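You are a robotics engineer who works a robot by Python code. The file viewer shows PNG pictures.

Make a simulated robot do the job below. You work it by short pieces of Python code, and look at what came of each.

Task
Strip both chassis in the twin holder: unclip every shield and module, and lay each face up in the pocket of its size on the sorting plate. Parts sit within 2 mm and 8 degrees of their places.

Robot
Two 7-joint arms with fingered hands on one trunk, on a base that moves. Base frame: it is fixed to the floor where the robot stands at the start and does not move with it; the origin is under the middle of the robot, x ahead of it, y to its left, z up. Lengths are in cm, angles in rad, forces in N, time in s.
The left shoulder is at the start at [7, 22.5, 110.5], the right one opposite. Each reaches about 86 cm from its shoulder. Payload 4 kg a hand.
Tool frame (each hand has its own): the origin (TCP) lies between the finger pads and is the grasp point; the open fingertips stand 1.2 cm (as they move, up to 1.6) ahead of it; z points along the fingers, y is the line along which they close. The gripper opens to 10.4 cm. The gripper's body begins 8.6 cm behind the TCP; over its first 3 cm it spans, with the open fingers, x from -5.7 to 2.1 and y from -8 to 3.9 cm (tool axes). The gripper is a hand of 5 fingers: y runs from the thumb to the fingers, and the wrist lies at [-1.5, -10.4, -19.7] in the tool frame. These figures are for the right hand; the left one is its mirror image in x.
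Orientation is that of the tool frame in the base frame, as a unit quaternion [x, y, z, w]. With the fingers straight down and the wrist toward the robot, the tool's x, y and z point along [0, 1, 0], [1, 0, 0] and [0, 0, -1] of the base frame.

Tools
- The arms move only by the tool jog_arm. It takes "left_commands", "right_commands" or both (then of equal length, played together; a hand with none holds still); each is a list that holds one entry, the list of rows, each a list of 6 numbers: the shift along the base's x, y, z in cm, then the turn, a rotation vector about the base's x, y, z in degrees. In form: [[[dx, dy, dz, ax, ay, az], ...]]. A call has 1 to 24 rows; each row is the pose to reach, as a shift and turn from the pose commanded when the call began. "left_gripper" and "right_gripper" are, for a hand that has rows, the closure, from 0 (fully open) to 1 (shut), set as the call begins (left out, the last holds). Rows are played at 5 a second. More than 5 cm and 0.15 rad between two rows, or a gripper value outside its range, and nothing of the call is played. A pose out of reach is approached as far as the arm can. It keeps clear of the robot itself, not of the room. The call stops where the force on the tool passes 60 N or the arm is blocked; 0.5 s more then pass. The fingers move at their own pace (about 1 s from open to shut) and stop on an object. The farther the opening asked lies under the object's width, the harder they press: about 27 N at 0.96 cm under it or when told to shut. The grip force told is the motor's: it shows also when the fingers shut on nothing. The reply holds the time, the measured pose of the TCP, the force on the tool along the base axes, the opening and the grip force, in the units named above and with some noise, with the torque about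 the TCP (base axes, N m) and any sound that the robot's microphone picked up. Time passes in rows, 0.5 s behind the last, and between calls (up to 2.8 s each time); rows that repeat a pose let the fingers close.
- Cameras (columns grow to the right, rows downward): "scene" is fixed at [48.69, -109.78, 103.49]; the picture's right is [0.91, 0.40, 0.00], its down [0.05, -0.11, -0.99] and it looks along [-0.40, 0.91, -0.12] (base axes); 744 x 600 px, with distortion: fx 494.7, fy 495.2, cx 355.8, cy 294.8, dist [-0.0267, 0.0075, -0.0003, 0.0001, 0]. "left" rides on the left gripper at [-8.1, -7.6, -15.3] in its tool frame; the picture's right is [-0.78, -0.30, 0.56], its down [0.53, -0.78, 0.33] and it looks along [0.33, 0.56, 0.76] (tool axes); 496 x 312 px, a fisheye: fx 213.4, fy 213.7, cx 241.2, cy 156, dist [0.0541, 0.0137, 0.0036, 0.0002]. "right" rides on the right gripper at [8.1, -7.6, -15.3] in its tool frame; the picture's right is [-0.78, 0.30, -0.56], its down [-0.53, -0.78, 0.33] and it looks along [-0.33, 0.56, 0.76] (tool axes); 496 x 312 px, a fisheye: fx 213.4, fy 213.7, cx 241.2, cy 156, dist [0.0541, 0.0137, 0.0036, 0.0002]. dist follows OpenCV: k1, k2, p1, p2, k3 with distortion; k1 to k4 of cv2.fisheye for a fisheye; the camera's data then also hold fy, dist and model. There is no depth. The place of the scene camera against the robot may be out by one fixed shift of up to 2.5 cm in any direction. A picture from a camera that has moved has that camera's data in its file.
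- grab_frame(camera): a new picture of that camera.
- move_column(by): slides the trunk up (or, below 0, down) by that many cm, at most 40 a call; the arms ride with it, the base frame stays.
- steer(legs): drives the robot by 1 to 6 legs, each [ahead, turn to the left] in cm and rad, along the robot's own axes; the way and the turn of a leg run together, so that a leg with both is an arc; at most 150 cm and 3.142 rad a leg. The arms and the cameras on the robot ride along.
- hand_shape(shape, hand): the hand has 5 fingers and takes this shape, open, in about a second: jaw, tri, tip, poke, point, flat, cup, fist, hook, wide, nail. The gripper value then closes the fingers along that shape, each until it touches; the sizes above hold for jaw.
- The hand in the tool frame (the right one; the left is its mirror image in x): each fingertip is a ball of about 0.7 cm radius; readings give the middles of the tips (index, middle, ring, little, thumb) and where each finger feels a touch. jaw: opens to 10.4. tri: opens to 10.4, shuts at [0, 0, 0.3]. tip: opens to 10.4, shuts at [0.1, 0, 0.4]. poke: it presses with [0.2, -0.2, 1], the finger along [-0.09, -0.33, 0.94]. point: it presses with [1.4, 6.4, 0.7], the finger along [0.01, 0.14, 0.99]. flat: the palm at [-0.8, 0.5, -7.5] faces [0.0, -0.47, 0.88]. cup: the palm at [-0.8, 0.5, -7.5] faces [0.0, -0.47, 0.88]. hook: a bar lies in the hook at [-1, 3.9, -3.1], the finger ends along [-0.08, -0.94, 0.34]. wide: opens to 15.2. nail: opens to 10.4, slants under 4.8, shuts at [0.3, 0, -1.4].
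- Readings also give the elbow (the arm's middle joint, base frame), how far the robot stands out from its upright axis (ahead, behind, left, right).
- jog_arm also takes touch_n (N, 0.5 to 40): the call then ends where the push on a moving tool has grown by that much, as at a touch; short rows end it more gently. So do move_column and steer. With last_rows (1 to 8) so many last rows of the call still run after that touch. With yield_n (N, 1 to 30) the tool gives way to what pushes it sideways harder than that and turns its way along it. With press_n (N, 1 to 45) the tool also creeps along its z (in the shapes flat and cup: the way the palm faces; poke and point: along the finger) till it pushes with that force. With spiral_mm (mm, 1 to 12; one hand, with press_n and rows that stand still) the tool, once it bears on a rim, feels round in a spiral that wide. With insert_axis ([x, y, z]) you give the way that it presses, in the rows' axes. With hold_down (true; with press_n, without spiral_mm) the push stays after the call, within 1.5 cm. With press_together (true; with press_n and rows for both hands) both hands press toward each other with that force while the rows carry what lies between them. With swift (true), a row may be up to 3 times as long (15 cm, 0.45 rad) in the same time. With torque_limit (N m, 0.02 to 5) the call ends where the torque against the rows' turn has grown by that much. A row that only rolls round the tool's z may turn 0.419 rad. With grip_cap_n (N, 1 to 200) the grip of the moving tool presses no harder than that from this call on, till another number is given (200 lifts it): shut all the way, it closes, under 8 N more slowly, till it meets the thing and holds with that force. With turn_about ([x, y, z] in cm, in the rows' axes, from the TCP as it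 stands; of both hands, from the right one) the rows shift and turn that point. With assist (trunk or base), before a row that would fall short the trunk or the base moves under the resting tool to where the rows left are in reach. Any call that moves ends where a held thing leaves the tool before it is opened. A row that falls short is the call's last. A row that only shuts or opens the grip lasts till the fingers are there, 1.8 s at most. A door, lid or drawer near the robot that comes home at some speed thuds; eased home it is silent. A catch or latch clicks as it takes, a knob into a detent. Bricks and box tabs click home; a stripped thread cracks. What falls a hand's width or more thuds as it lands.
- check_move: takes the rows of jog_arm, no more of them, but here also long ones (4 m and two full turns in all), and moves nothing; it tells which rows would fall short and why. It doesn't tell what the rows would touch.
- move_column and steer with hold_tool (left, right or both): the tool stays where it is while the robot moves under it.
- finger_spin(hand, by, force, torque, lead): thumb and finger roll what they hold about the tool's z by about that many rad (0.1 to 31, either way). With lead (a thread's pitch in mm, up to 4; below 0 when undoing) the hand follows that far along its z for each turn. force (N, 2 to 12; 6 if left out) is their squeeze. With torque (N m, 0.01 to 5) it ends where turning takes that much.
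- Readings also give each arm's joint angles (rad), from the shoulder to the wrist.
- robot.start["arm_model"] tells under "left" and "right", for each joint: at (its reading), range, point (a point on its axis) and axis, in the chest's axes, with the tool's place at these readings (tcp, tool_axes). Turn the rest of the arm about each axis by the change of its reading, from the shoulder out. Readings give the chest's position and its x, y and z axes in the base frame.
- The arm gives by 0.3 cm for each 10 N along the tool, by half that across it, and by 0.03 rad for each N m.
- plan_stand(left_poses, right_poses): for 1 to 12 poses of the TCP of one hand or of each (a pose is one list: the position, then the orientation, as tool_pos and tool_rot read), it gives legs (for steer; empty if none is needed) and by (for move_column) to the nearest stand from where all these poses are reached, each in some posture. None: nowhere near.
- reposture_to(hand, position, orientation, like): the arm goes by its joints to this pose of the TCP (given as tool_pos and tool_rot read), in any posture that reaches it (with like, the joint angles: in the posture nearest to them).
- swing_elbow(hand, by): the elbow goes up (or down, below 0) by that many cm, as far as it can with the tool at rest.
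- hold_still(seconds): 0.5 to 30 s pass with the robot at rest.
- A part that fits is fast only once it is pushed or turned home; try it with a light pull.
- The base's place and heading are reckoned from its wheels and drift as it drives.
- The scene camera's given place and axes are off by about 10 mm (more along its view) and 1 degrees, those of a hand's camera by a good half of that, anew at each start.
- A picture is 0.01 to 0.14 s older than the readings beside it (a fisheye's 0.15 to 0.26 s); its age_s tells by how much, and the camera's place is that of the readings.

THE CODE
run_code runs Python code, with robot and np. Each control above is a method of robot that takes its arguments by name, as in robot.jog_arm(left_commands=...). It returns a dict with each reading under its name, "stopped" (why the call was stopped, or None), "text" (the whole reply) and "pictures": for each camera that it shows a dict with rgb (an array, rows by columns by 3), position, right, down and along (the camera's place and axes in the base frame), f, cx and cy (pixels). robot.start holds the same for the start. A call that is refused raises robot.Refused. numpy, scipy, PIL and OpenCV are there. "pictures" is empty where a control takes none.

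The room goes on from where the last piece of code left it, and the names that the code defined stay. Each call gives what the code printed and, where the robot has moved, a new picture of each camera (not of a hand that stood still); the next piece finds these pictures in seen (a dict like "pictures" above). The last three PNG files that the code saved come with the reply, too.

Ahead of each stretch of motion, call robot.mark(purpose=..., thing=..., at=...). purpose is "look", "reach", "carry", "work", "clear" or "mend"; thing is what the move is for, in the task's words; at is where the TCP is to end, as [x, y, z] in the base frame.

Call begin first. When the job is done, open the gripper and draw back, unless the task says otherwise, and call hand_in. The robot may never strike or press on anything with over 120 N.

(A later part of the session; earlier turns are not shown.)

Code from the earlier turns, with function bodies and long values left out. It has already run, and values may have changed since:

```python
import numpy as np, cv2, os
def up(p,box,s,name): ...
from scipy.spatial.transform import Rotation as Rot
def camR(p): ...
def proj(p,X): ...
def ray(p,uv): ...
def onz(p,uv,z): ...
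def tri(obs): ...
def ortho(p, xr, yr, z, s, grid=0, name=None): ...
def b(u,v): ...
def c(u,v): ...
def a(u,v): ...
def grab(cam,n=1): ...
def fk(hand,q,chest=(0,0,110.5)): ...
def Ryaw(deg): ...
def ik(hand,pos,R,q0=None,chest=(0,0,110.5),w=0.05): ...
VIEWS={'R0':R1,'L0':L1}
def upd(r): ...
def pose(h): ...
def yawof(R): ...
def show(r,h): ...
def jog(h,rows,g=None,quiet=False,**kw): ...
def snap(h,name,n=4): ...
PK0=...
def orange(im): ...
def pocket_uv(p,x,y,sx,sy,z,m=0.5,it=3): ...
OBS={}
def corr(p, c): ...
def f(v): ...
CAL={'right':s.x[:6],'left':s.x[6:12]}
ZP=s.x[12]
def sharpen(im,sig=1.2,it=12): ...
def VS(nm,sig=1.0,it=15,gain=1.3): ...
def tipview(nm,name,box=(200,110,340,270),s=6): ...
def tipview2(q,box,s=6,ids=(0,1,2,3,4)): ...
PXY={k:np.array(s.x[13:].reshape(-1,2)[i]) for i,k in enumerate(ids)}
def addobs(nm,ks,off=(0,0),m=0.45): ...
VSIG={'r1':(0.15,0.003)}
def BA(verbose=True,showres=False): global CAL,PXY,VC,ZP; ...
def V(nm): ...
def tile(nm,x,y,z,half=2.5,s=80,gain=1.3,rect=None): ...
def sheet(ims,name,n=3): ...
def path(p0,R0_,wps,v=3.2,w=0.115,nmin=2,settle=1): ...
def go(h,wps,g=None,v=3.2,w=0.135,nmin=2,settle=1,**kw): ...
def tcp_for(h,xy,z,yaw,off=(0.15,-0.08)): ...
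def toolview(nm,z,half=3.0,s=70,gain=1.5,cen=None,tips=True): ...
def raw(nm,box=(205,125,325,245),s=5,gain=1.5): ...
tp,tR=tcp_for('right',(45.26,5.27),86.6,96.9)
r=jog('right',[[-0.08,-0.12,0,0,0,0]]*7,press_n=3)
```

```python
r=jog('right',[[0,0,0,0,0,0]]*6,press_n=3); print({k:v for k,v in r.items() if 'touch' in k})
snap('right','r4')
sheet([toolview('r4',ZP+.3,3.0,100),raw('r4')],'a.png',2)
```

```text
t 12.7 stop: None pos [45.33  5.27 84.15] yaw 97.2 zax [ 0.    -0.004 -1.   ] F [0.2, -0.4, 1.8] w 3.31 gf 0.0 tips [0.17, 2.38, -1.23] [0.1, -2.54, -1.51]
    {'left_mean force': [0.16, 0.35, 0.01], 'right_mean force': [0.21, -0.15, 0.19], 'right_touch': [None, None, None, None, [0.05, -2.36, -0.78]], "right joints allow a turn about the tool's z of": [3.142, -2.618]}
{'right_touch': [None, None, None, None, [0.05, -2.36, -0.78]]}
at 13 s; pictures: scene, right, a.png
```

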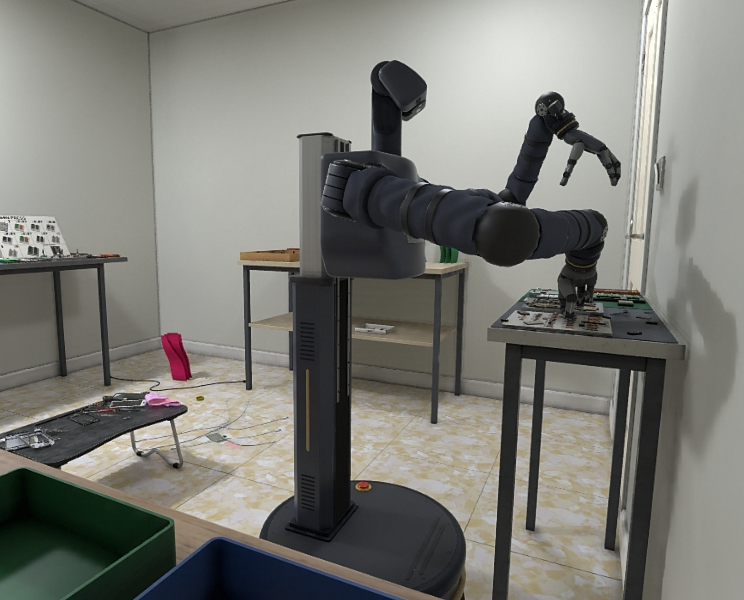

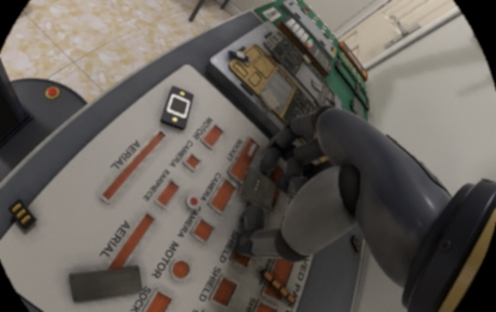

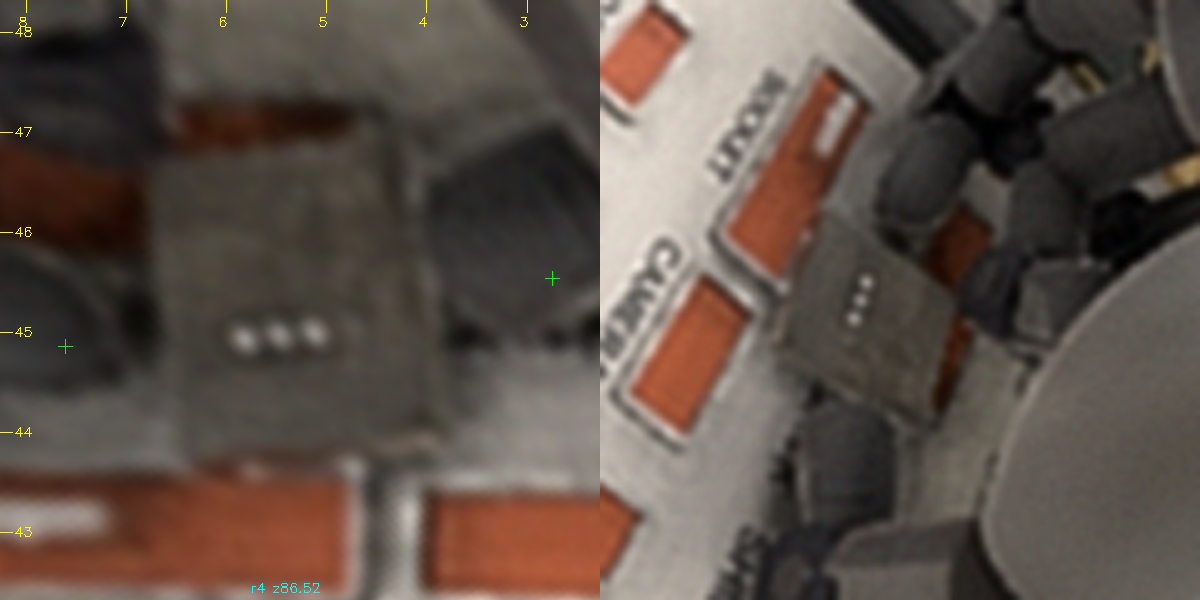

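```python
robot.mark(purpose='work',thing='large shield',at=[45.33,5.27,84.1])
r=jog('right',[[0,0,0,0,0,0]]*3,g=1.0,press_n=3,grip_cap_n=5)
snap('right','r5')
CZ=(1.42,0.01); ZP-=1.42; CAL['right'][2]=1.42; CAL['left'][2]+=1.42
BA()
sheet([toolview('r5',ZP+.3,3.0,100),raw('r5'),cv2.resize(tipview('r5',None,box=(205,125,325,245),s=5),(600,600))],'a.png',3)
```

```text
t 14.5 stop: None pos [45.35  5.23 84.19] yaw 96.9 zax [ 0.    -0.004 -1.   ] F [0.1, -1.7, 5.7] w 1.94 gf 4.8 tips [0.37, 1.49, -1.36] [0.12, -2.2, -1.5]
    {'left_mean force': [0.25, 0.11, -0.39], 'right_mean force': [0.24, -0.13, 3.73], 'right_touch': [[0.3, 1.0, -1.04], None, None, None, [-0.05, -1.54, -0.83]], "right joints allow a turn about the tool's z of": [3.142, -2.618]}
R [ 0.3063 -0.0679  1.4197  0.0044 -0.0062  0.0053  0.0001] 
L [ 0.1143  0.029   1.0777  0.0004  0.0045 -0.0031  0.0001] 
ZP 84.607 rms px {'r1': 0.06, 'R0': 0.07, 'L0': 0.03, 'r2': 0.16, 'r3': 0.6}
sd [0.081 0.102 0.01  0.005 0.003 0.005 0.001 0.24  0.31  0.192 0.006 0.006 0.006 0.001 0.066 0.079 0.072]
{1: [51.04, 7.48], 2: [50.75, 3.87], 4: [50.4, -3.54], 8: [46.37, 0.2], 9: [46.27, -2.74], 12: [42.9, 3.09], 13: [42.83, 0.13], 14: [42.77, -2.79], 15: [42.63, -5.94], 16: [39.78, 6.61], 17: [39.66, 3.7], 18: [39.54, 0.76], 20: [36.75, 1.03]}
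{'r1': [0.14, -0.08, -0.25], 'R0': [-0.0, 0.0, -0.0], 'L0': [0.0, 0.0, 0.0], 'r2': [0.0, 0.02, 0.03], 'r3': [-0.0, -0.02, -0.03]}
at 15 s; pictures: scene, right, a.png
```

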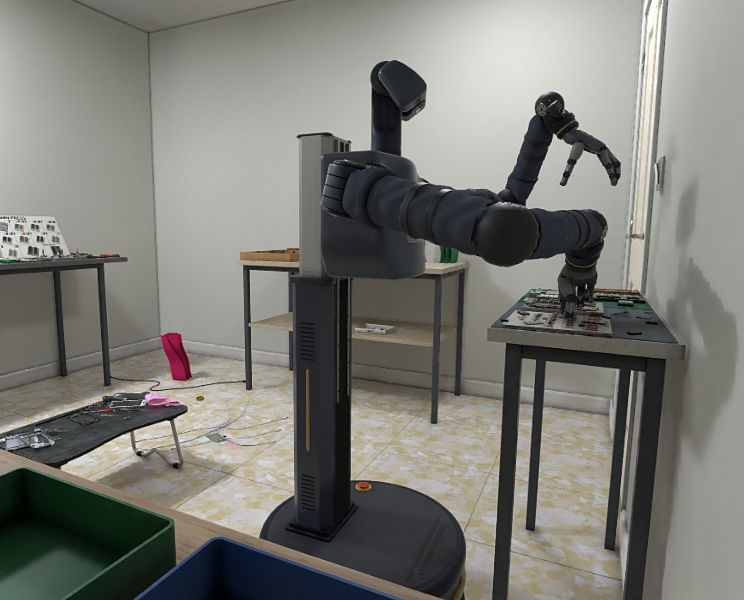

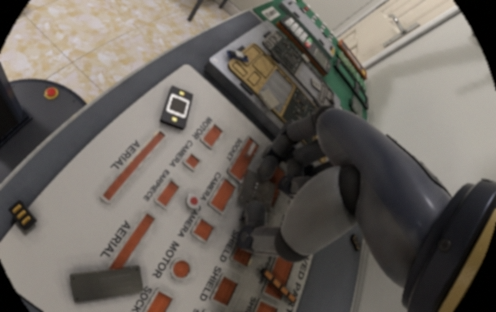

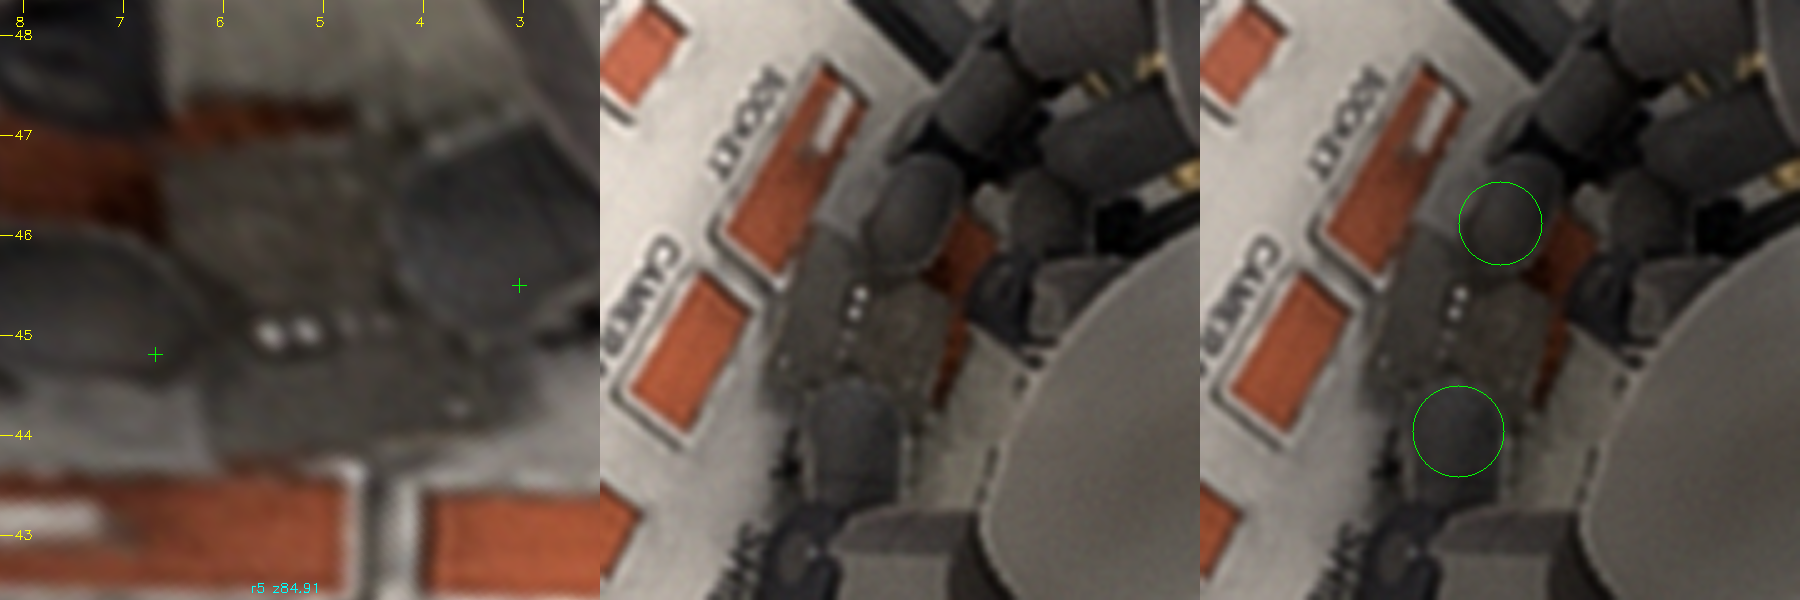

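```python
VSIG['r3']=(0.15,0.003); VSIG['r5']=(0.05,0.002)
addobs('r5',[12,13,14,15,16,17,18,20])
robot.mark(purpose='carry',thing='large shield',at=[51,7.4,86])
r=jog('right',[[0,0,z,0,0,0] for z in (0.5,1.3,2.0,2.2,2.2,2.2)])
snap('right','r6')
addobs('r6',[12,13,14,15,16,17,18,20,8,9])
BA()
sheet([toolview('r6',ZP+2.5,3.0,100),raw('r6')],'a.png',2)
```

```text
t 15.9 stop: None pos [45.42  5.35 85.99] yaw 96.9 zax [-0.004  0.002 -1.   ] F [-0.1, -0.2, -0.1] w 1.87 gf 4.6 tips [0.37, 1.49, -1.36] [0.22, -2.15, -1.47]
    {'left_mean force': [-0.01, 0.05, -0.2], 'right_mean force': [0.03, -0.08, -0.06], 'right_touch': [[0.26, 0.95, -0.85], None, None, None, [-0.09, -1.56, -0.75]], "right joints allow a turn about the tool's z of": [3.142, -2.618]}
R [ 0.2993 -0.0415  1.4197  0.0054 -0.0093  0.0057 -0.0001] 
L [-0.1443  0.0766  1.2172 -0.001   0.0037 -0.0026  0.0001] 
ZP 84.955 rms px {'r1': 0.3, 'R0': 0.28, 'L0': 0.03, 'r2': 0.62, 'r3': 0.14, 'r5': 1.89, 'r6': 0.62}
sd [0.077 0.096 0.01  0.005 0.003 0.005 0.001 0.238 0.307 0.191 0.006 0.006 0.006 0.001 0.062 0.076 0.071]
{1: [51.01, 7.32], 2: [50.72, 3.74], 4: [50.38, -3.61], 8: [46.39, 0.11], 9: [46.27, -2.8], 12: [42.95, 2.97], 13: [42.88, 0.04], 14: [42.81, -2.85], 15: [42.68, -5.75], 16: [39.86, 6.46], 17: [39.74, 3.58], 18: [39.62, 0.67], 20: [36.86, 0.92]}
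{'r1': [0.05, -0.06, -0.29], 'R0': [-0.0, 0.0, 0.0], 'L0': [-0.0, 0.0, 0.0], 'r2': [-0.02, -0.02, -0.03], 'r3': [-0.01, -0.12, -0.19], 'r5': [-0.04, 0.09, -0.01], 'r6': [0.02, 0.01, 0.03]}
at 16 s; pictures: scene, right, a.png
```

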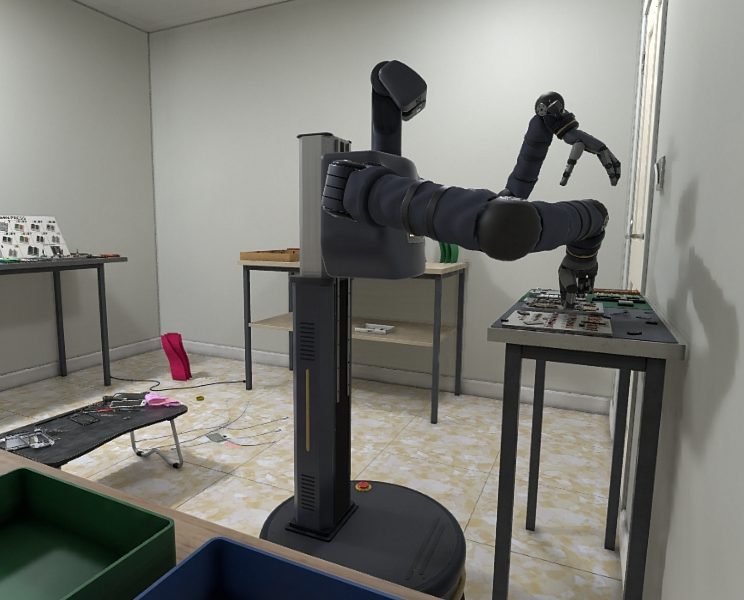

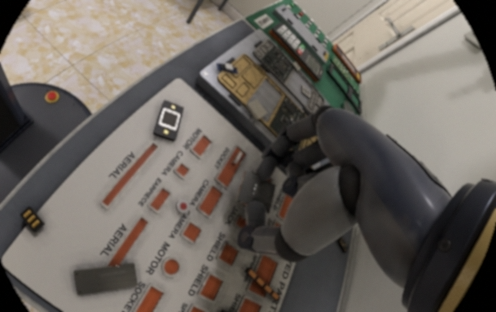

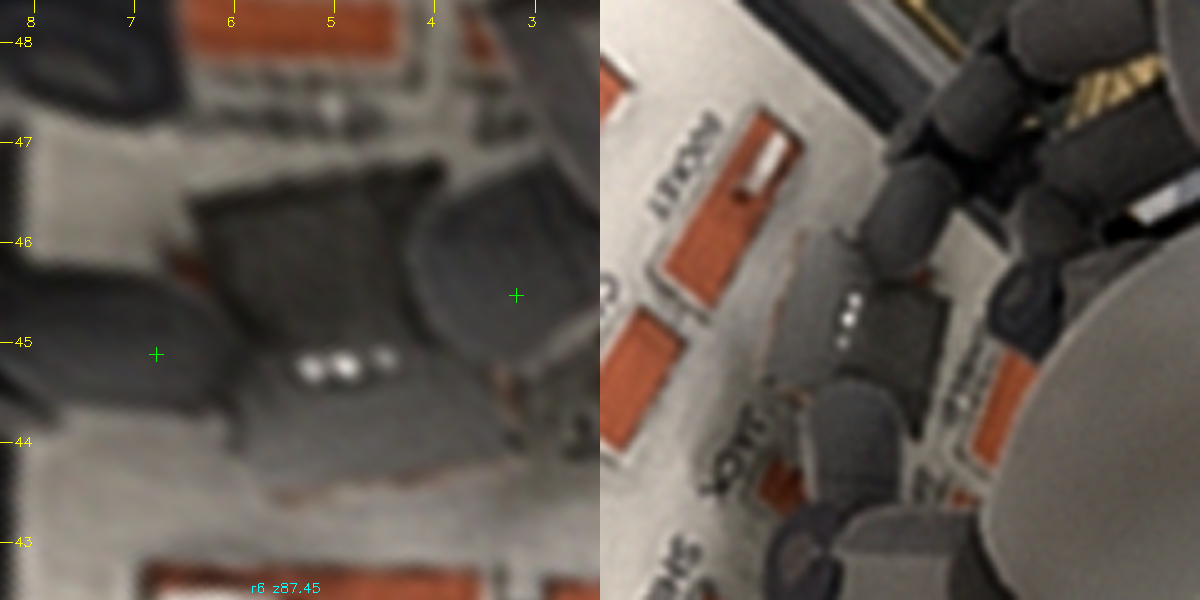

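```python
def inimg(q,k,m=0.6):
    x,y=PXY[k]; sx,sy=PK0[k][2:]
    uv=proj(q,np.array([[x+i*(sx/2+m),y+j*(sy/2+m),ZP] for i in(-1,1) for j in(-1,1)]))
    return (uv[:,0].min()>2)and(uv[:,0].max()<493)and(uv[:,1].min()>2)and(uv[:,1].max()<309)and(np.hypot(uv[:,0]-248,uv[:,1]-156).max()<250)
for nm in OBS:
    for k in list(OBS[nm]):
        if not inimg(V(nm),k): print('drop',nm,k); del OBS[nm][k]
BA()
PYAW=np.degrees(np.arctan2(PXY[12][0]-PXY[15][0],PXY[12][1]-PXY[15][1])); 
print('row yaw',-PYAW,[-np.degrees(np.arctan2(PXY[a][0]-PXY[b][0],PXY[a][1]-PXY[b][1])) for a,b in((8,9),(16,18),(12,14))])
PA=-PYAW
def edges(nm,k,z):
    q=V(nm); x,y=PXY[k]; sx,sy=PK0[k][2:]; u=np.array([np.cos(np.radians(PA)),np.sin(np.radians(PA))]); v=np.array([-u[1],u[0]]); out=[]
    o=q['rgb'].astype(np.float32); o=o[...,0]-o[...,1]
    for d,e,s1,s2 in((u,v,sx,sy),(v,u,sy,sx)):
        t=np.linspace(-s1/2-.5,s1/2+.5,201); w=np.linspace(-s2*.25,s2*.25,9)
        X=np.array([x,y])+t[:,None,None]*d+w[None,:,None]*e; uv=proj(q,np.concatenate([X,np.full(X.shape[:2]+(1,),z)],-1)).astype(np.float32)
        pr=cv2.remap(o,uv[...,0],uv[...,1],cv2.INTER_CUBIC).mean(1); lo=min(pr[:10].mean(),pr[-10:].mean()); hi=np.percentile(pr,90); ii=np.where(pr>(lo+hi)/2)[0]
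        tan=(np.array([x,y])-q['position'][:2])@d/(q['position'][2]-z)
        out+=[t[ii[0]],t[ii[-1]],tan]
    return np.array(out)
for k in (1,8,12,13,16,17,18,20):
    for nm in OBS:
        if k in OBS[nm] and nm not in('R0','L0','r3'):
            e=edges(nm,k,ZP); print(k,nm,'x %.2f tan %.2f | y %.2f tan %.2f'%(e[1]-e[0],e[2],e[4]-e[3],e[5]))
def held(nm,zt=-0.9,half=3.0,s=100,gain=1.6,rect=None):
    # view in tool frame: up = +y (index), right = -x for right hand
    q=VS(nm,gain=gain); pp,R=q['tool']; n=int(2*half*s); t=half-(np.arange(n)+.5)/s
    Y,X=np.meshgrid(t,t,indexing='ij')
    uv=proj(q,pp+np.stack([X,Y,np.full_like(X,zt)],-1)@R.T).astype(np.float32)
    im=cv2.remap(q['rgb'],uv[...,0],uv[...,1],cv2.INTER_CUBIC)
    for g in range(-int(half),int(half)+1):
        c=int((half-g)*s); cv2.line(im,(c,0),(c,10),(255,255,0),1); cv2.putText(im,str(g),(c-5,24),0,.45,(255,255,0),1); cv2.line(im,(0,c),(10,c),(255,255,0),1); cv2.putText(im,str(g),(12,c+4),0,.45,(255,255,0),1)
    for i in(0,4): cv2.drawMarker(im,(int((half-q['tips'][i][0])*s),int((half-q['tips'][i][1])*s)),(0,255,0),cv2.MARKER_CROSS,12,1)
    if rect is not None:
        cx,cy,L,Wd,a=rect; u=np.array([np.cos(np.radians(a)),np.sin(np.radians(a))]); v=np.array([-u[1],u[0]])
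        pts=[np.array([cx,cy])+i*L/2*u+j*Wd/2*v for i,j in((1,1),(1,-1),(-1,-1),(-1,1))]
        cv2.polylines(im,[np.array([[(half-w[0])*s*16,(half-w[1])*s*16] for w in pts]).astype(np.int32)],True,(0,255,0),1,cv2.LINE_AA,4)
    return im
sheet([held('r5'),held('r6')],'a.png',2)
sheet([tile('r5',41.5,4,ZP,3,100),tile('r2',41.5,-2,ZP,3,100)],'b.png',2)
```

```text
drop r3 15
drop r5 15
drop r6 15
drop r6 9
R [ 0.2905 -0.0756  1.4197  0.0043 -0.0099  0.0062 -0.0001] 
L [-0.1858  0.0763  1.2129 -0.0006  0.0039 -0.0022  0.0001] 
ZP 84.989 rms px {'r1': 0.07, 'R0': 0.08, 'L0': 0.03, 'r2': 0.11, 'r3': 0.08, 'r5': 0.06, 'r6': 0.34}
sd [0.075 0.095 0.01  0.005 0.003 0.005 0.001 0.236 0.306 0.19  0.006 0.006 0.006 0.001 0.06  0.076 0.069]
{1: [51.01, 7.3], 2: [50.72, 3.72], 4: [50.38, -3.62], 8: [46.4, 0.09], 9: [46.28, -2.82], 12: [42.95, 2.95], 13: [42.89, 0.03], 14: [42.82, -2.87], 15: [42.69, -6.0], 16: [39.87, 6.43], 17: [39.75, 3.55], 18: [39.63, 0.65], 20: [36.87, 0.9]}
{'r1': [0.04, -0.04, -0.3], 'R0': [-0.0, 0.0, 0.01], 'L0': [-0.0, 0.0, 0.0], 'r2': [-0.01, -0.03, -0.03], 'r3': [-0.0, -0.12, -0.21], 'r5': [-0.04, 0.09, -0.01], 'r6': [0.02, 0.02, 0.04]}
row yaw -1.675970515190151 [np.float64(-2.433712753058132), np.float64(-2.3637622603683783), np.float64(-1.295556337973549)]
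1 r1 x 2.52 tan 0.41 | y 2.92 tan -0.06
1 r2 x 2.49 tan 0.67 | y 2.85 tan 0.70
8 r1 x 1.31 tan 0.24 | y 1.28 tan -0.34
8 r2 x 1.25 tan 0.43 | y 1.28 tan 0.29
8 r6 x 1.25 tan 0.55 | y 1.29 tan 0.25
12 r1 x 1.02 tan 0.10 | y 2.14 tan -0.24
12 r2 x 1.02 tan 0.23 | y 2.14 tan 0.44
12 r5 x 1.00 tan 0.36 | y 2.13 tan 0.51
12 r6 x 1.01 tan 0.31 | y 2.14 tan 0.43
13 r1 x 1.03 tan 0.10 | y 0.99 tan -0.35
13 r2 x 1.02 tan 0.23 | y 0.98 tan 0.28
13 r5 x 1.01 tan 0.36 | y 0.98 tan 0.28
13 r6 x 1.01 tan 0.32 | y 1.01 tan 0.24
16 r1 x 0.85 tan -0.02 | y 1.79 tan -0.11
16 r2 x 0.86 tan 0.05 | y 1.74 tan 0.63
16 r5 x 0.85 tan 0.12 | y 1.68 tan 0.77
16 r6 x 0.85 tan 0.10 | y 1.68 tan 0.66
17 r1 x 0.78 tan -0.02 | y 0.73 tan -0.22
17 r2 x 0.77 tan 0.05 | y 0.68 tan 0.47
17 r5 x 0.76 tan 0.12 | y 0.68 tan 0.55
17 r6 x 0.76 tan 0.10 | y 0.68 tan 0.47
18 r1 x 0.68 tan -0.02 | y 1.46 tan -0.33
18 r2 x 0.66 tan 0.05 | y 1.48 tan 0.31
18 r5 x 0.65 tan 0.11 | y 1.47 tan 0.32
18 r6 x 0.65 tan 0.10 | y 1.47 tan 0.27
20 r1 x 0.55 tan -0.13 | y 5.49 tan -0.32
20 r2 x 0.49 tan -0.10 | y 5.49 tan 0.32
20 r5 x 0.47 tan -0.10 | y 5.49 tan 0.34
20 r6 x 0.47 tan -0.08 | y 5.49 tan 0.28
at 16 s; pictures: a.png, b.png
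```

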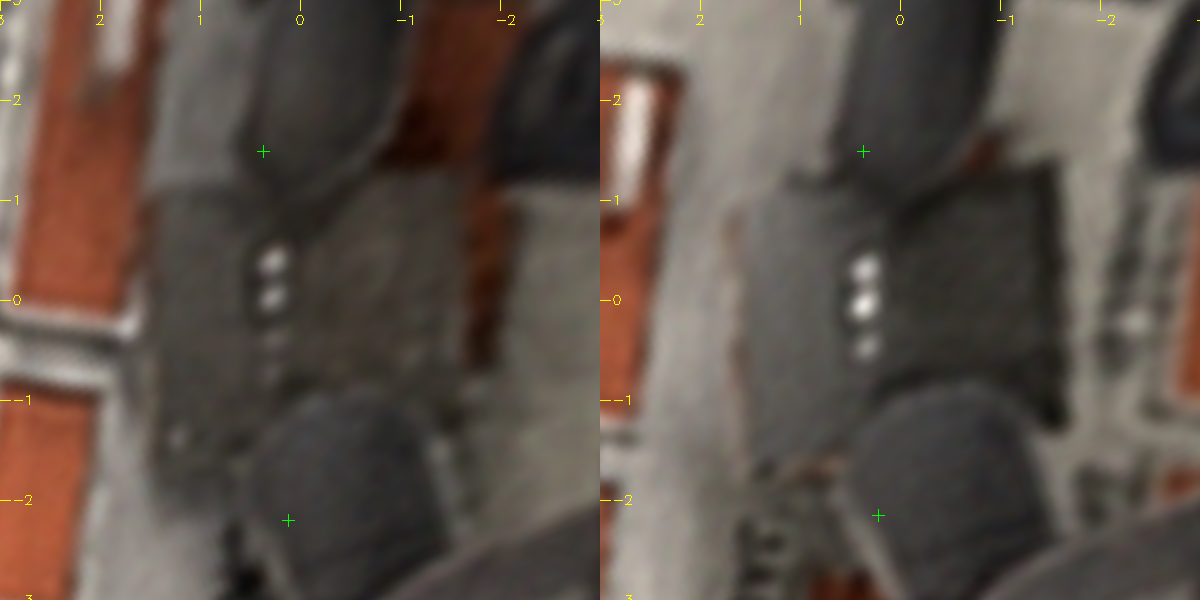

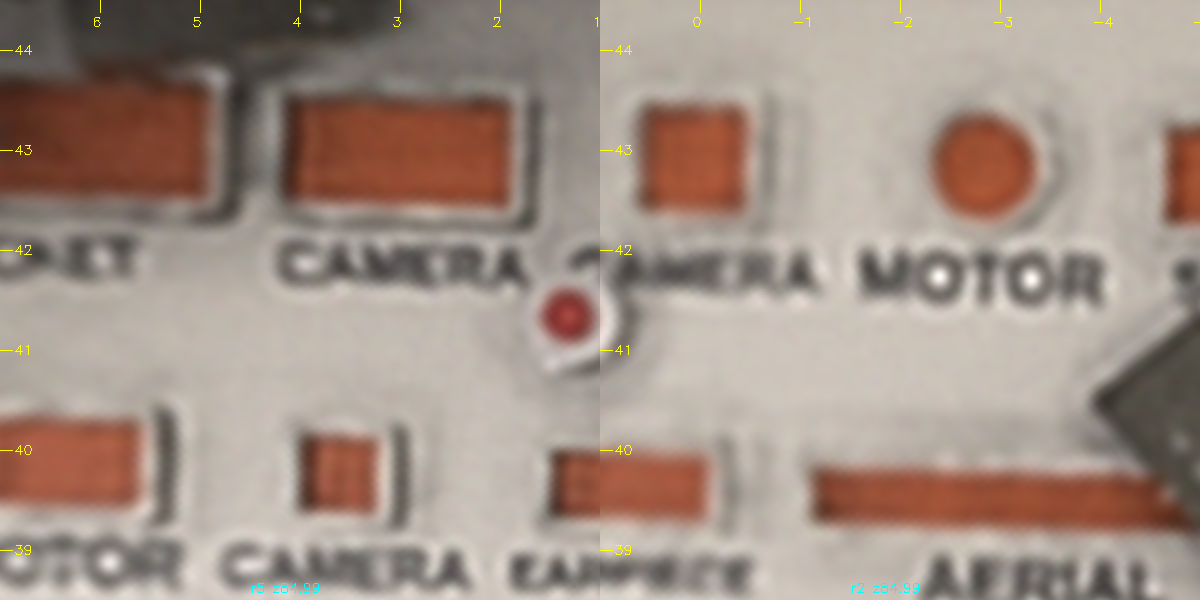

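```python
def lineyaw(nm,k):
    q=V(nm); x,y=PXY[k]; sx,sy=PK0[k][2:]; s=30
    im=ortho(q,(x-.8,x+.8),(y-sy*.42,y+sy*.42),ZP,s).astype(float); o=np.clip(im[...,0]-im[...,1]-25,0,None)
    c=(o*np.arange(o.shape[0])[:,None]).sum(0)/o.sum(0); return -np.degrees(np.arctan(np.polyfit(np.arange(len(c)),c,1)[0]))
print([round(lineyaw(n,20),2) for n in('r1','r2','r3','r5','r6')])
PA=-1.4
def go(h,wps,g=None,v=3.2,w=0.135,nmin=2,settle=2,**kw):
    p,R=pose(h); return jog(h,path(p,R,wps,v,w,nmin,settle),g,**kw)
tp,tR=tcp_for('right',PXY[1],84.95,PA-4,off=(0.1,-0.3))
robot.mark(purpose='carry',thing='large shield',at=[float(x) for x in tp])
r=go('right',[(tp+[-.3,-.1,1.1],Ryaw(PA+4)),(tp,tR,0.6)]); print(tp)
snap('right','r7')
sheet([held('r7',-1.1),raw('r7')],'a.png',2)
ortho(VS('r7'),(38,62),(-5,25),ZP,36,1,'b.png')
```

```text
[np.float64(-1.56), np.float64(-1.52), np.float64(-1.27), np.float64(-1.36), np.float64(-1.48)]
t 19.6 stop: None pos [51.48  7.14 85.07] yaw -5.3 zax [ 0.001 -0.007 -1.   ] F [0.1, -0.3, -0.9] w 1.87 gf 4.5 tips [0.37, 1.49, -1.36] [0.22, -2.15, -1.47]
    {'left_mean force': [-0.47, -0.15, -0.02], 'right_mean force': [-0.09, 0.1, -0.49], 'right_touch': [[0.18, 1.05, -0.95], None, None, None, [-0.25, -1.65, -0.66]], "right joints allow a turn about the tool's z of": [1.745, -3.316]}
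[51.29464041  7.16834036 84.95      ]
at 20 s; pictures: scene, right, a.png, b.png
```

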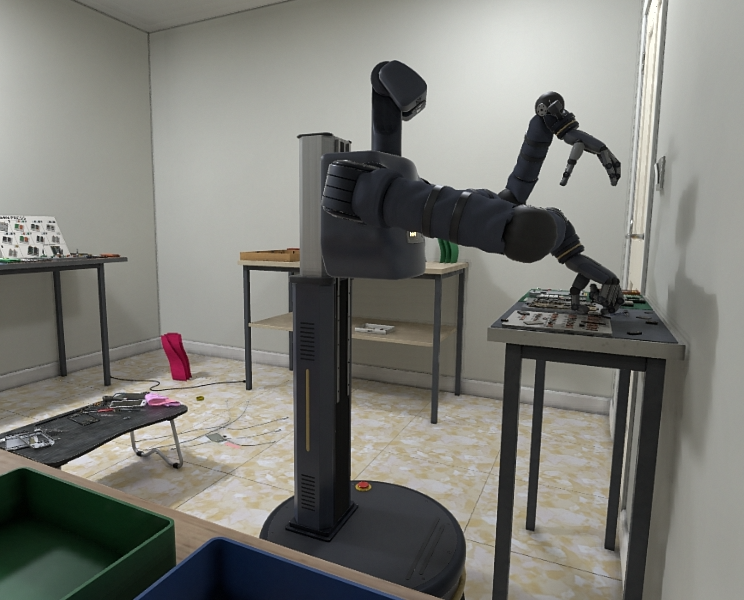

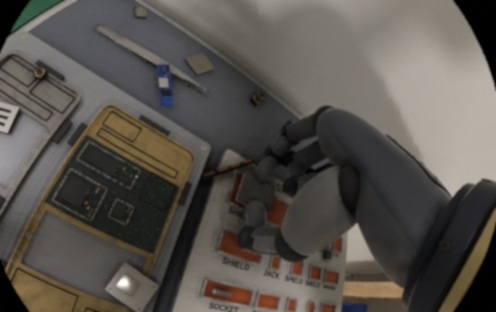

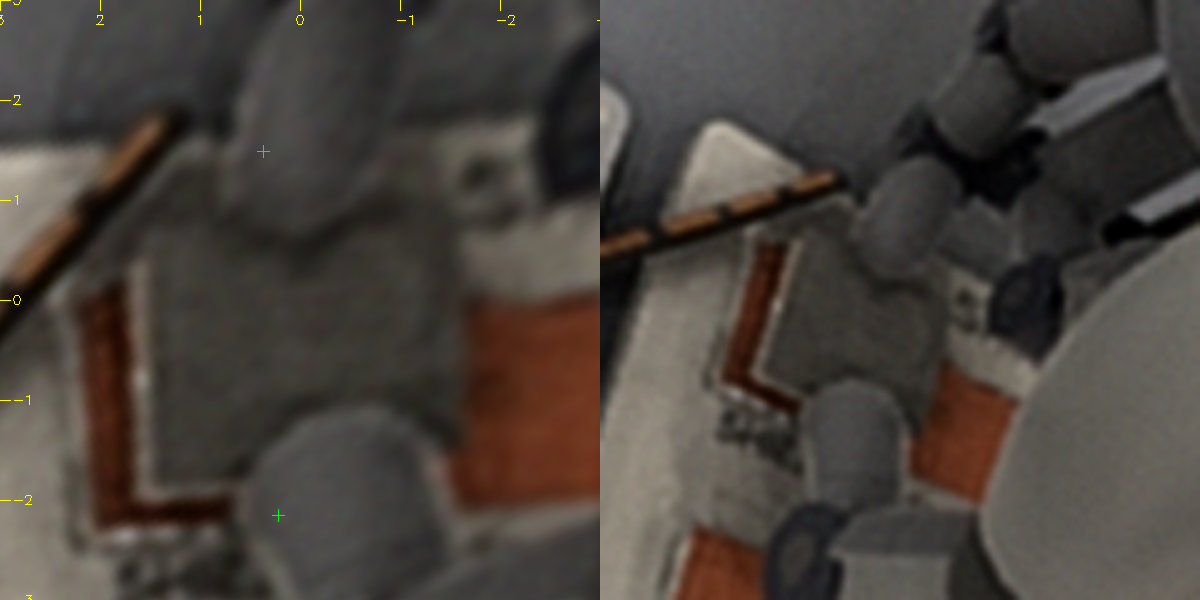

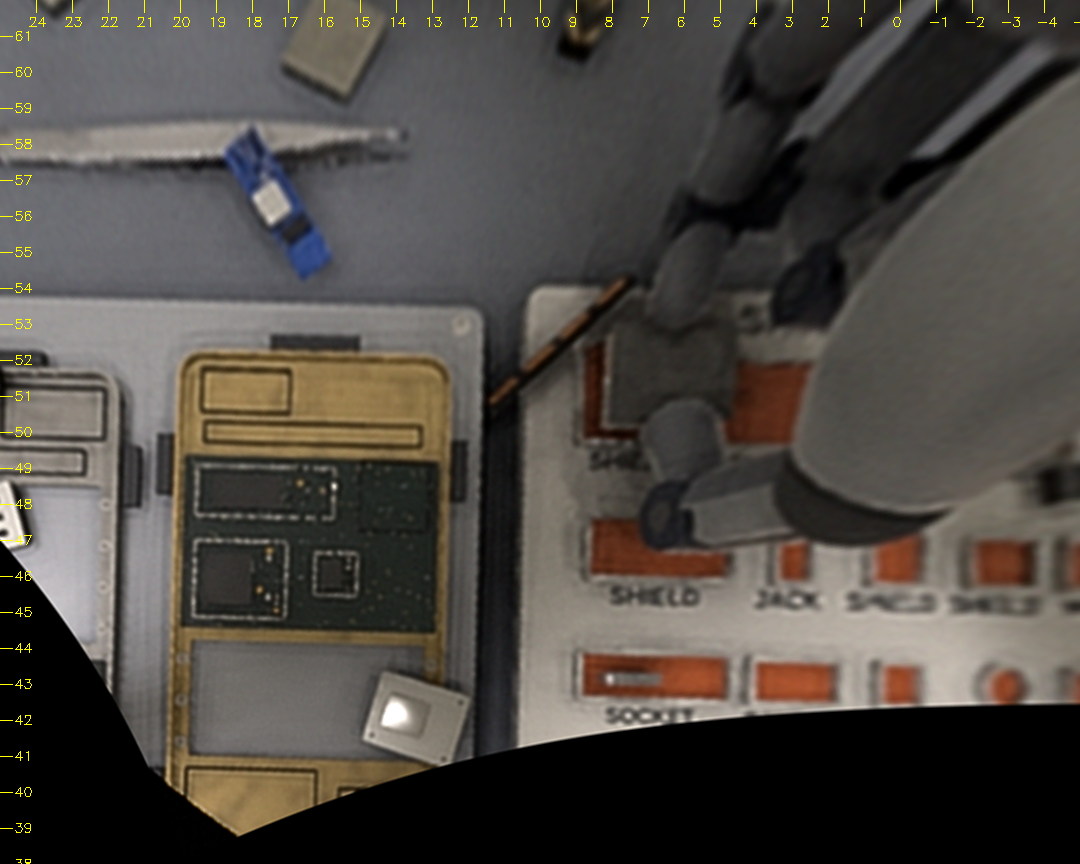

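```python
def pocket_uv(p,x,y,sx,sy,z,m=0.35,it=3):
    for i in range(it):
        s=30; nx=int(round((sx/2+m)*s)); ny=int(round((sy/2+m)*s)); xr=(x-nx/s,x+nx/s+1e-6); yr=(y-ny/s,y+ny/s+1e-6)
        im=ortho(p,xr,yr,z,s).astype(float)
        o=(im[...,0]-im[...,1])/(im[...,0]+im[...,1]+8); bd=np.r_[o[0],o[-1],o[:,0],o[:,-1]]; o=o-np.median(bd); o=np.clip(o/np.percentile(o,95),0.2,0.6)-0.2
        I,J=np.indices(o.shape); x=xr[1]-((o*I).sum()/o.sum()+.5)/s; y=yr[1]-((o*J).sum()/o.sum()+.5)/s
    return proj(p,np.array([x,y,z])),(x,y),o.sum()/.4/s/s/(sx*sy)
PXY[7]=np.array([46.5,2.95])
def addobs(nm,ks,off=(0,0),m=0.35,verbose=False):
    q=V(nm); OBS[nm]={}
    for k in ks:
        if not inimg(q,k,0.4): continue
        uv,xy,fr=pocket_uv(q,PXY[k][0]+off[0],PXY[k][1]+off[1],PK0[k][2],PK0[k][3],ZP,m=m,it=4); OBS[nm][k]=uv
        if verbose: print(k,(np.array(xy)-PXY[k]).round(2),round(fr,2))
for nm in list(OBS): addobs(nm,[k for k in OBS[nm] if not(nm=='r6' and k==8)]+([7] if nm in('r1','r2') else []))
addobs('r7',[7,8,9,12,13,14],verbose=True)
BA()
def rect3(c,L,Wd,Rm): return np.array([c+Rm@np.array([i*L/2,j*Wd/2,0]) for i,j in((1,1),(1,-1),(-1,-1),(-1,1))])
def heldpt(nm,px,zt,half=3.0,s=100):
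    pp,R=VIEWS[nm]['tool']; return proj(V(nm),pp+R@np.array([half-px[0]/s,half-px[1]/s,zt]))
sheet([held('r7',-1.1,2.5,140,2.2),held('r6',-1.1,2.5,140,2.0)],'a.png',2)
```

```text
7 [-0.08 -0.  ] 0.71
8 [ 0.06 -0.04] 0.86
9 [ 0.09 -0.03] 0.98
R [ 0.3292 -0.0834  1.4197  0.0056 -0.0116  0.0053 -0.0002] 
L [-0.2076  0.153   1.2015  0.0003  0.003  -0.0031  0.0001] 
ZP 85.026 rms px {'r1': 0.1, 'R0': 0.1, 'L0': 0.03, 'r2': 0.09, 'r3': 0.06, 'r5': 0.05, 'r6': 0.19, 'r7': 0.56}
sd [0.068 0.089 0.01  0.004 0.002 0.004 0.001 0.229 0.294 0.188 0.005 0.006 0.005 0.001 0.045 0.034 0.034]
{1: [51.02, 7.28], 2: [50.72, 3.7], 4: [50.38, -3.62], 7: [46.5, 2.97], 8: [46.41, 0.08], 9: [46.29, -2.82], 12: [42.96, 2.96], 13: [42.88, 0.02], 14: [42.8, -2.88], 15: [42.67, -6.0], 16: [39.87, 6.43], 17: [39.75, 3.55], 18: [39.62, 0.65], 20: [36.86, 0.87]}
{'r1': [0.02, -0.04, -0.29], 'R0': [-0.0, 0.0, 0.0], 'L0': [-0.0, 0.0, 0.0], 'r2': [-0.01, -0.03, -0.03], 'r3': [-0.02, -0.12, -0.19], 'r5': [-0.04, 0.1, -0.0], 'r6': [0.02, 0.01, 0.03], 'r7': [-0.0, -0.0, -0.0]}
at 20 s; pictures: a.png
```

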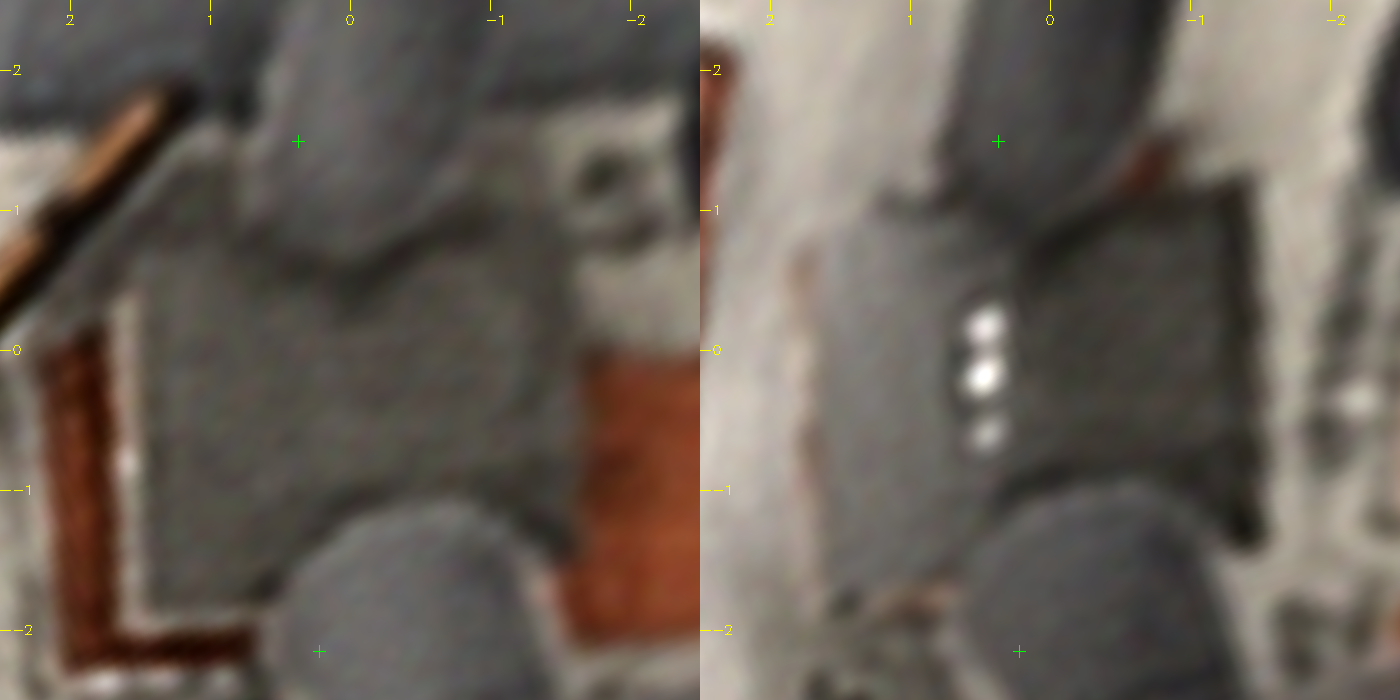

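```python
CZ=(1.55,0.01); BA(False); print(ZP)
r=jog('right',[[-.1,.2,-.25,0,0,2],[-.12,.27,-.45,0,0,2.5]],quiet=True)
r=jog('right',[[0,0,0,0,0,0]]*7,press_n=2)
snap('right','r8'); addobs('r8',[7,8,9],verbose=True)
def prect(k,grow=0): return (PXY[k][0],PXY[k][1],PS[k][0]+grow,PS[k][1]+grow,PA)
PS={1:(2.58,2.94),2:(2.2,2.55),3:(1.9,3.2),4:(1.9,2.25),5:(1.7,1.6),6:(1.4,3.75),7:(1.42,.8),8:(1.33,1.33),9:(1.2,1.6),10:(1.2,2.6),11:(1.1,4.0),12:(1.05,2.18),13:(1.05,1.05),14:(1.02,1.02),15:(.95,2.6),16:(.86,1.8),17:(.76,.76),18:(.66,1.51),19:(.55,4.5),20:(.5,5.53)}
sheet([tile('r8',*PXY[1],ZP+0.2,2.5,140,2.2,[prect(1)]),tile('r8',*PXY[1],ZP+0.2,2.5,140,2.2)],'a.png',2)
```

```text
84.89655840397461
t 22.0 stop: None pos [51.2   7.31 84.29] yaw -2.7 zax [-0.004 -0.001 -1.   ] F [0.4, -0.8, 1.3] w 1.87 gf 5.0 tips [0.37, 1.49, -1.36] [0.21, -2.23, -1.5]
    {'left_mean force': [-0.05, 0.05, 0.01], 'right_mean force': [0.1, 0.02, 0.6], 'right_touch': [[0.22, 0.96, -0.9], None, None, None, [-0.07, -1.59, -0.7]], "right joints allow a turn about the tool's z of": [1.745, -3.142]}
7 [-0.13  0.08] 0.66
8 [0.07 0.07] 0.9
9 [0.04 0.06] 0.96
at 22 s; pictures: scene, right, a.png
```

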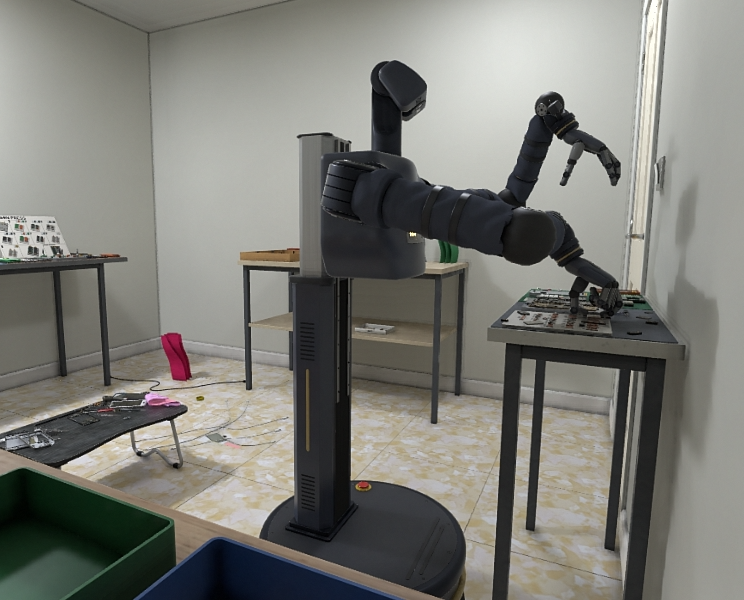

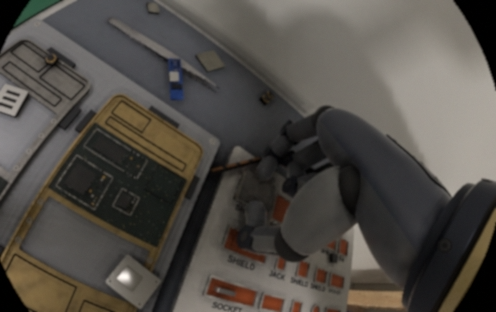

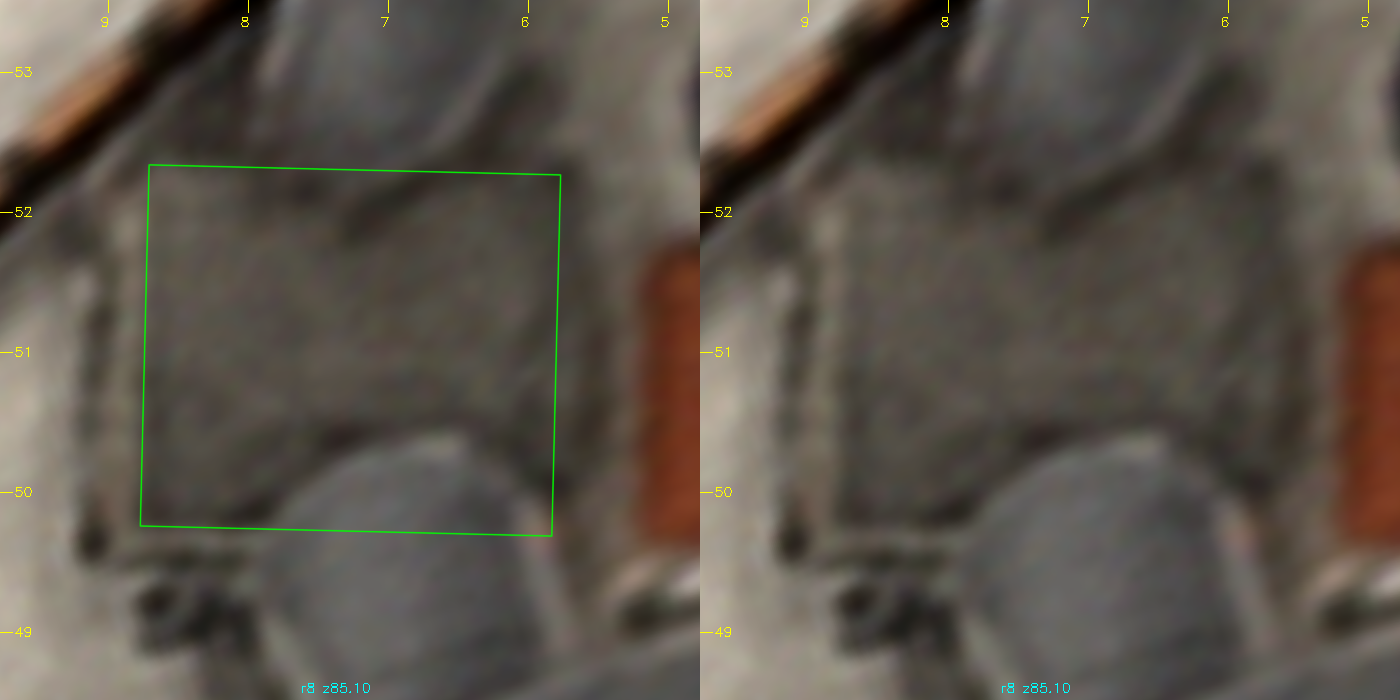

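```python
robot.mark(purpose='clear',thing='large shield',at=[51.2,7.3,87.3])
r=jog('right',[[0,0,0,0,0,0]]*2,g=0.72)
r=jog('right',[[0,0,z,0,0,0] for z in (0.6,1.8,2.7,3,3,3)])
snap('right','r9'); addobs('r9',[2,8,9,12,13,14],verbose=True)
sheet([tile('r9',*PXY[1],ZP+0.1,2.5,140,1.8,[prect(1)]),tile('r9',*PXY[1],ZP+0.1,2.5,140,1.8)],'a.png',2)
ortho(VS('r9'),(38,66),(-8,28),ZP,33,1,'b.png')
```

```text
t 23.5 stop: None pos [51.11  7.42 84.25] yaw -2.7 zax [-0.004 -0.001 -1.   ] F [0.0, 0.8, -1.0] w 2.95 gf 0.0 tips [0.22, 2.24, -1.37] [0.2, -2.33, -1.43]
    {'left_mean force': [0.02, -0.04, 0.11], 'right_mean force': [0.13, -0.04, 0.5], "right joints allow a turn about the tool's z of": [1.745, -3.142]}
t 24.9 stop: None pos [51.26  7.36 87.35] yaw -2.7 zax [-0.004 -0.001 -1.   ] F [0.4, 0.3, 0.2] w 2.95 gf 0.1 tips [0.22, 2.24, -1.37] [0.2, -2.33, -1.43]
    {'left_mean force': [-0.28, 0.48, 0.11], 'right_mean force': [-0.08, 0.2, -0.29], "right joints allow a turn about the tool's z of": [1.745, -3.316]}
2 [ 0.2 -0.8] 0.49
8 [0.02 0.06] 0.89
9 [0.02 0.06] 0.97
at 25 s; pictures: scene, right, a.png, b.png
```

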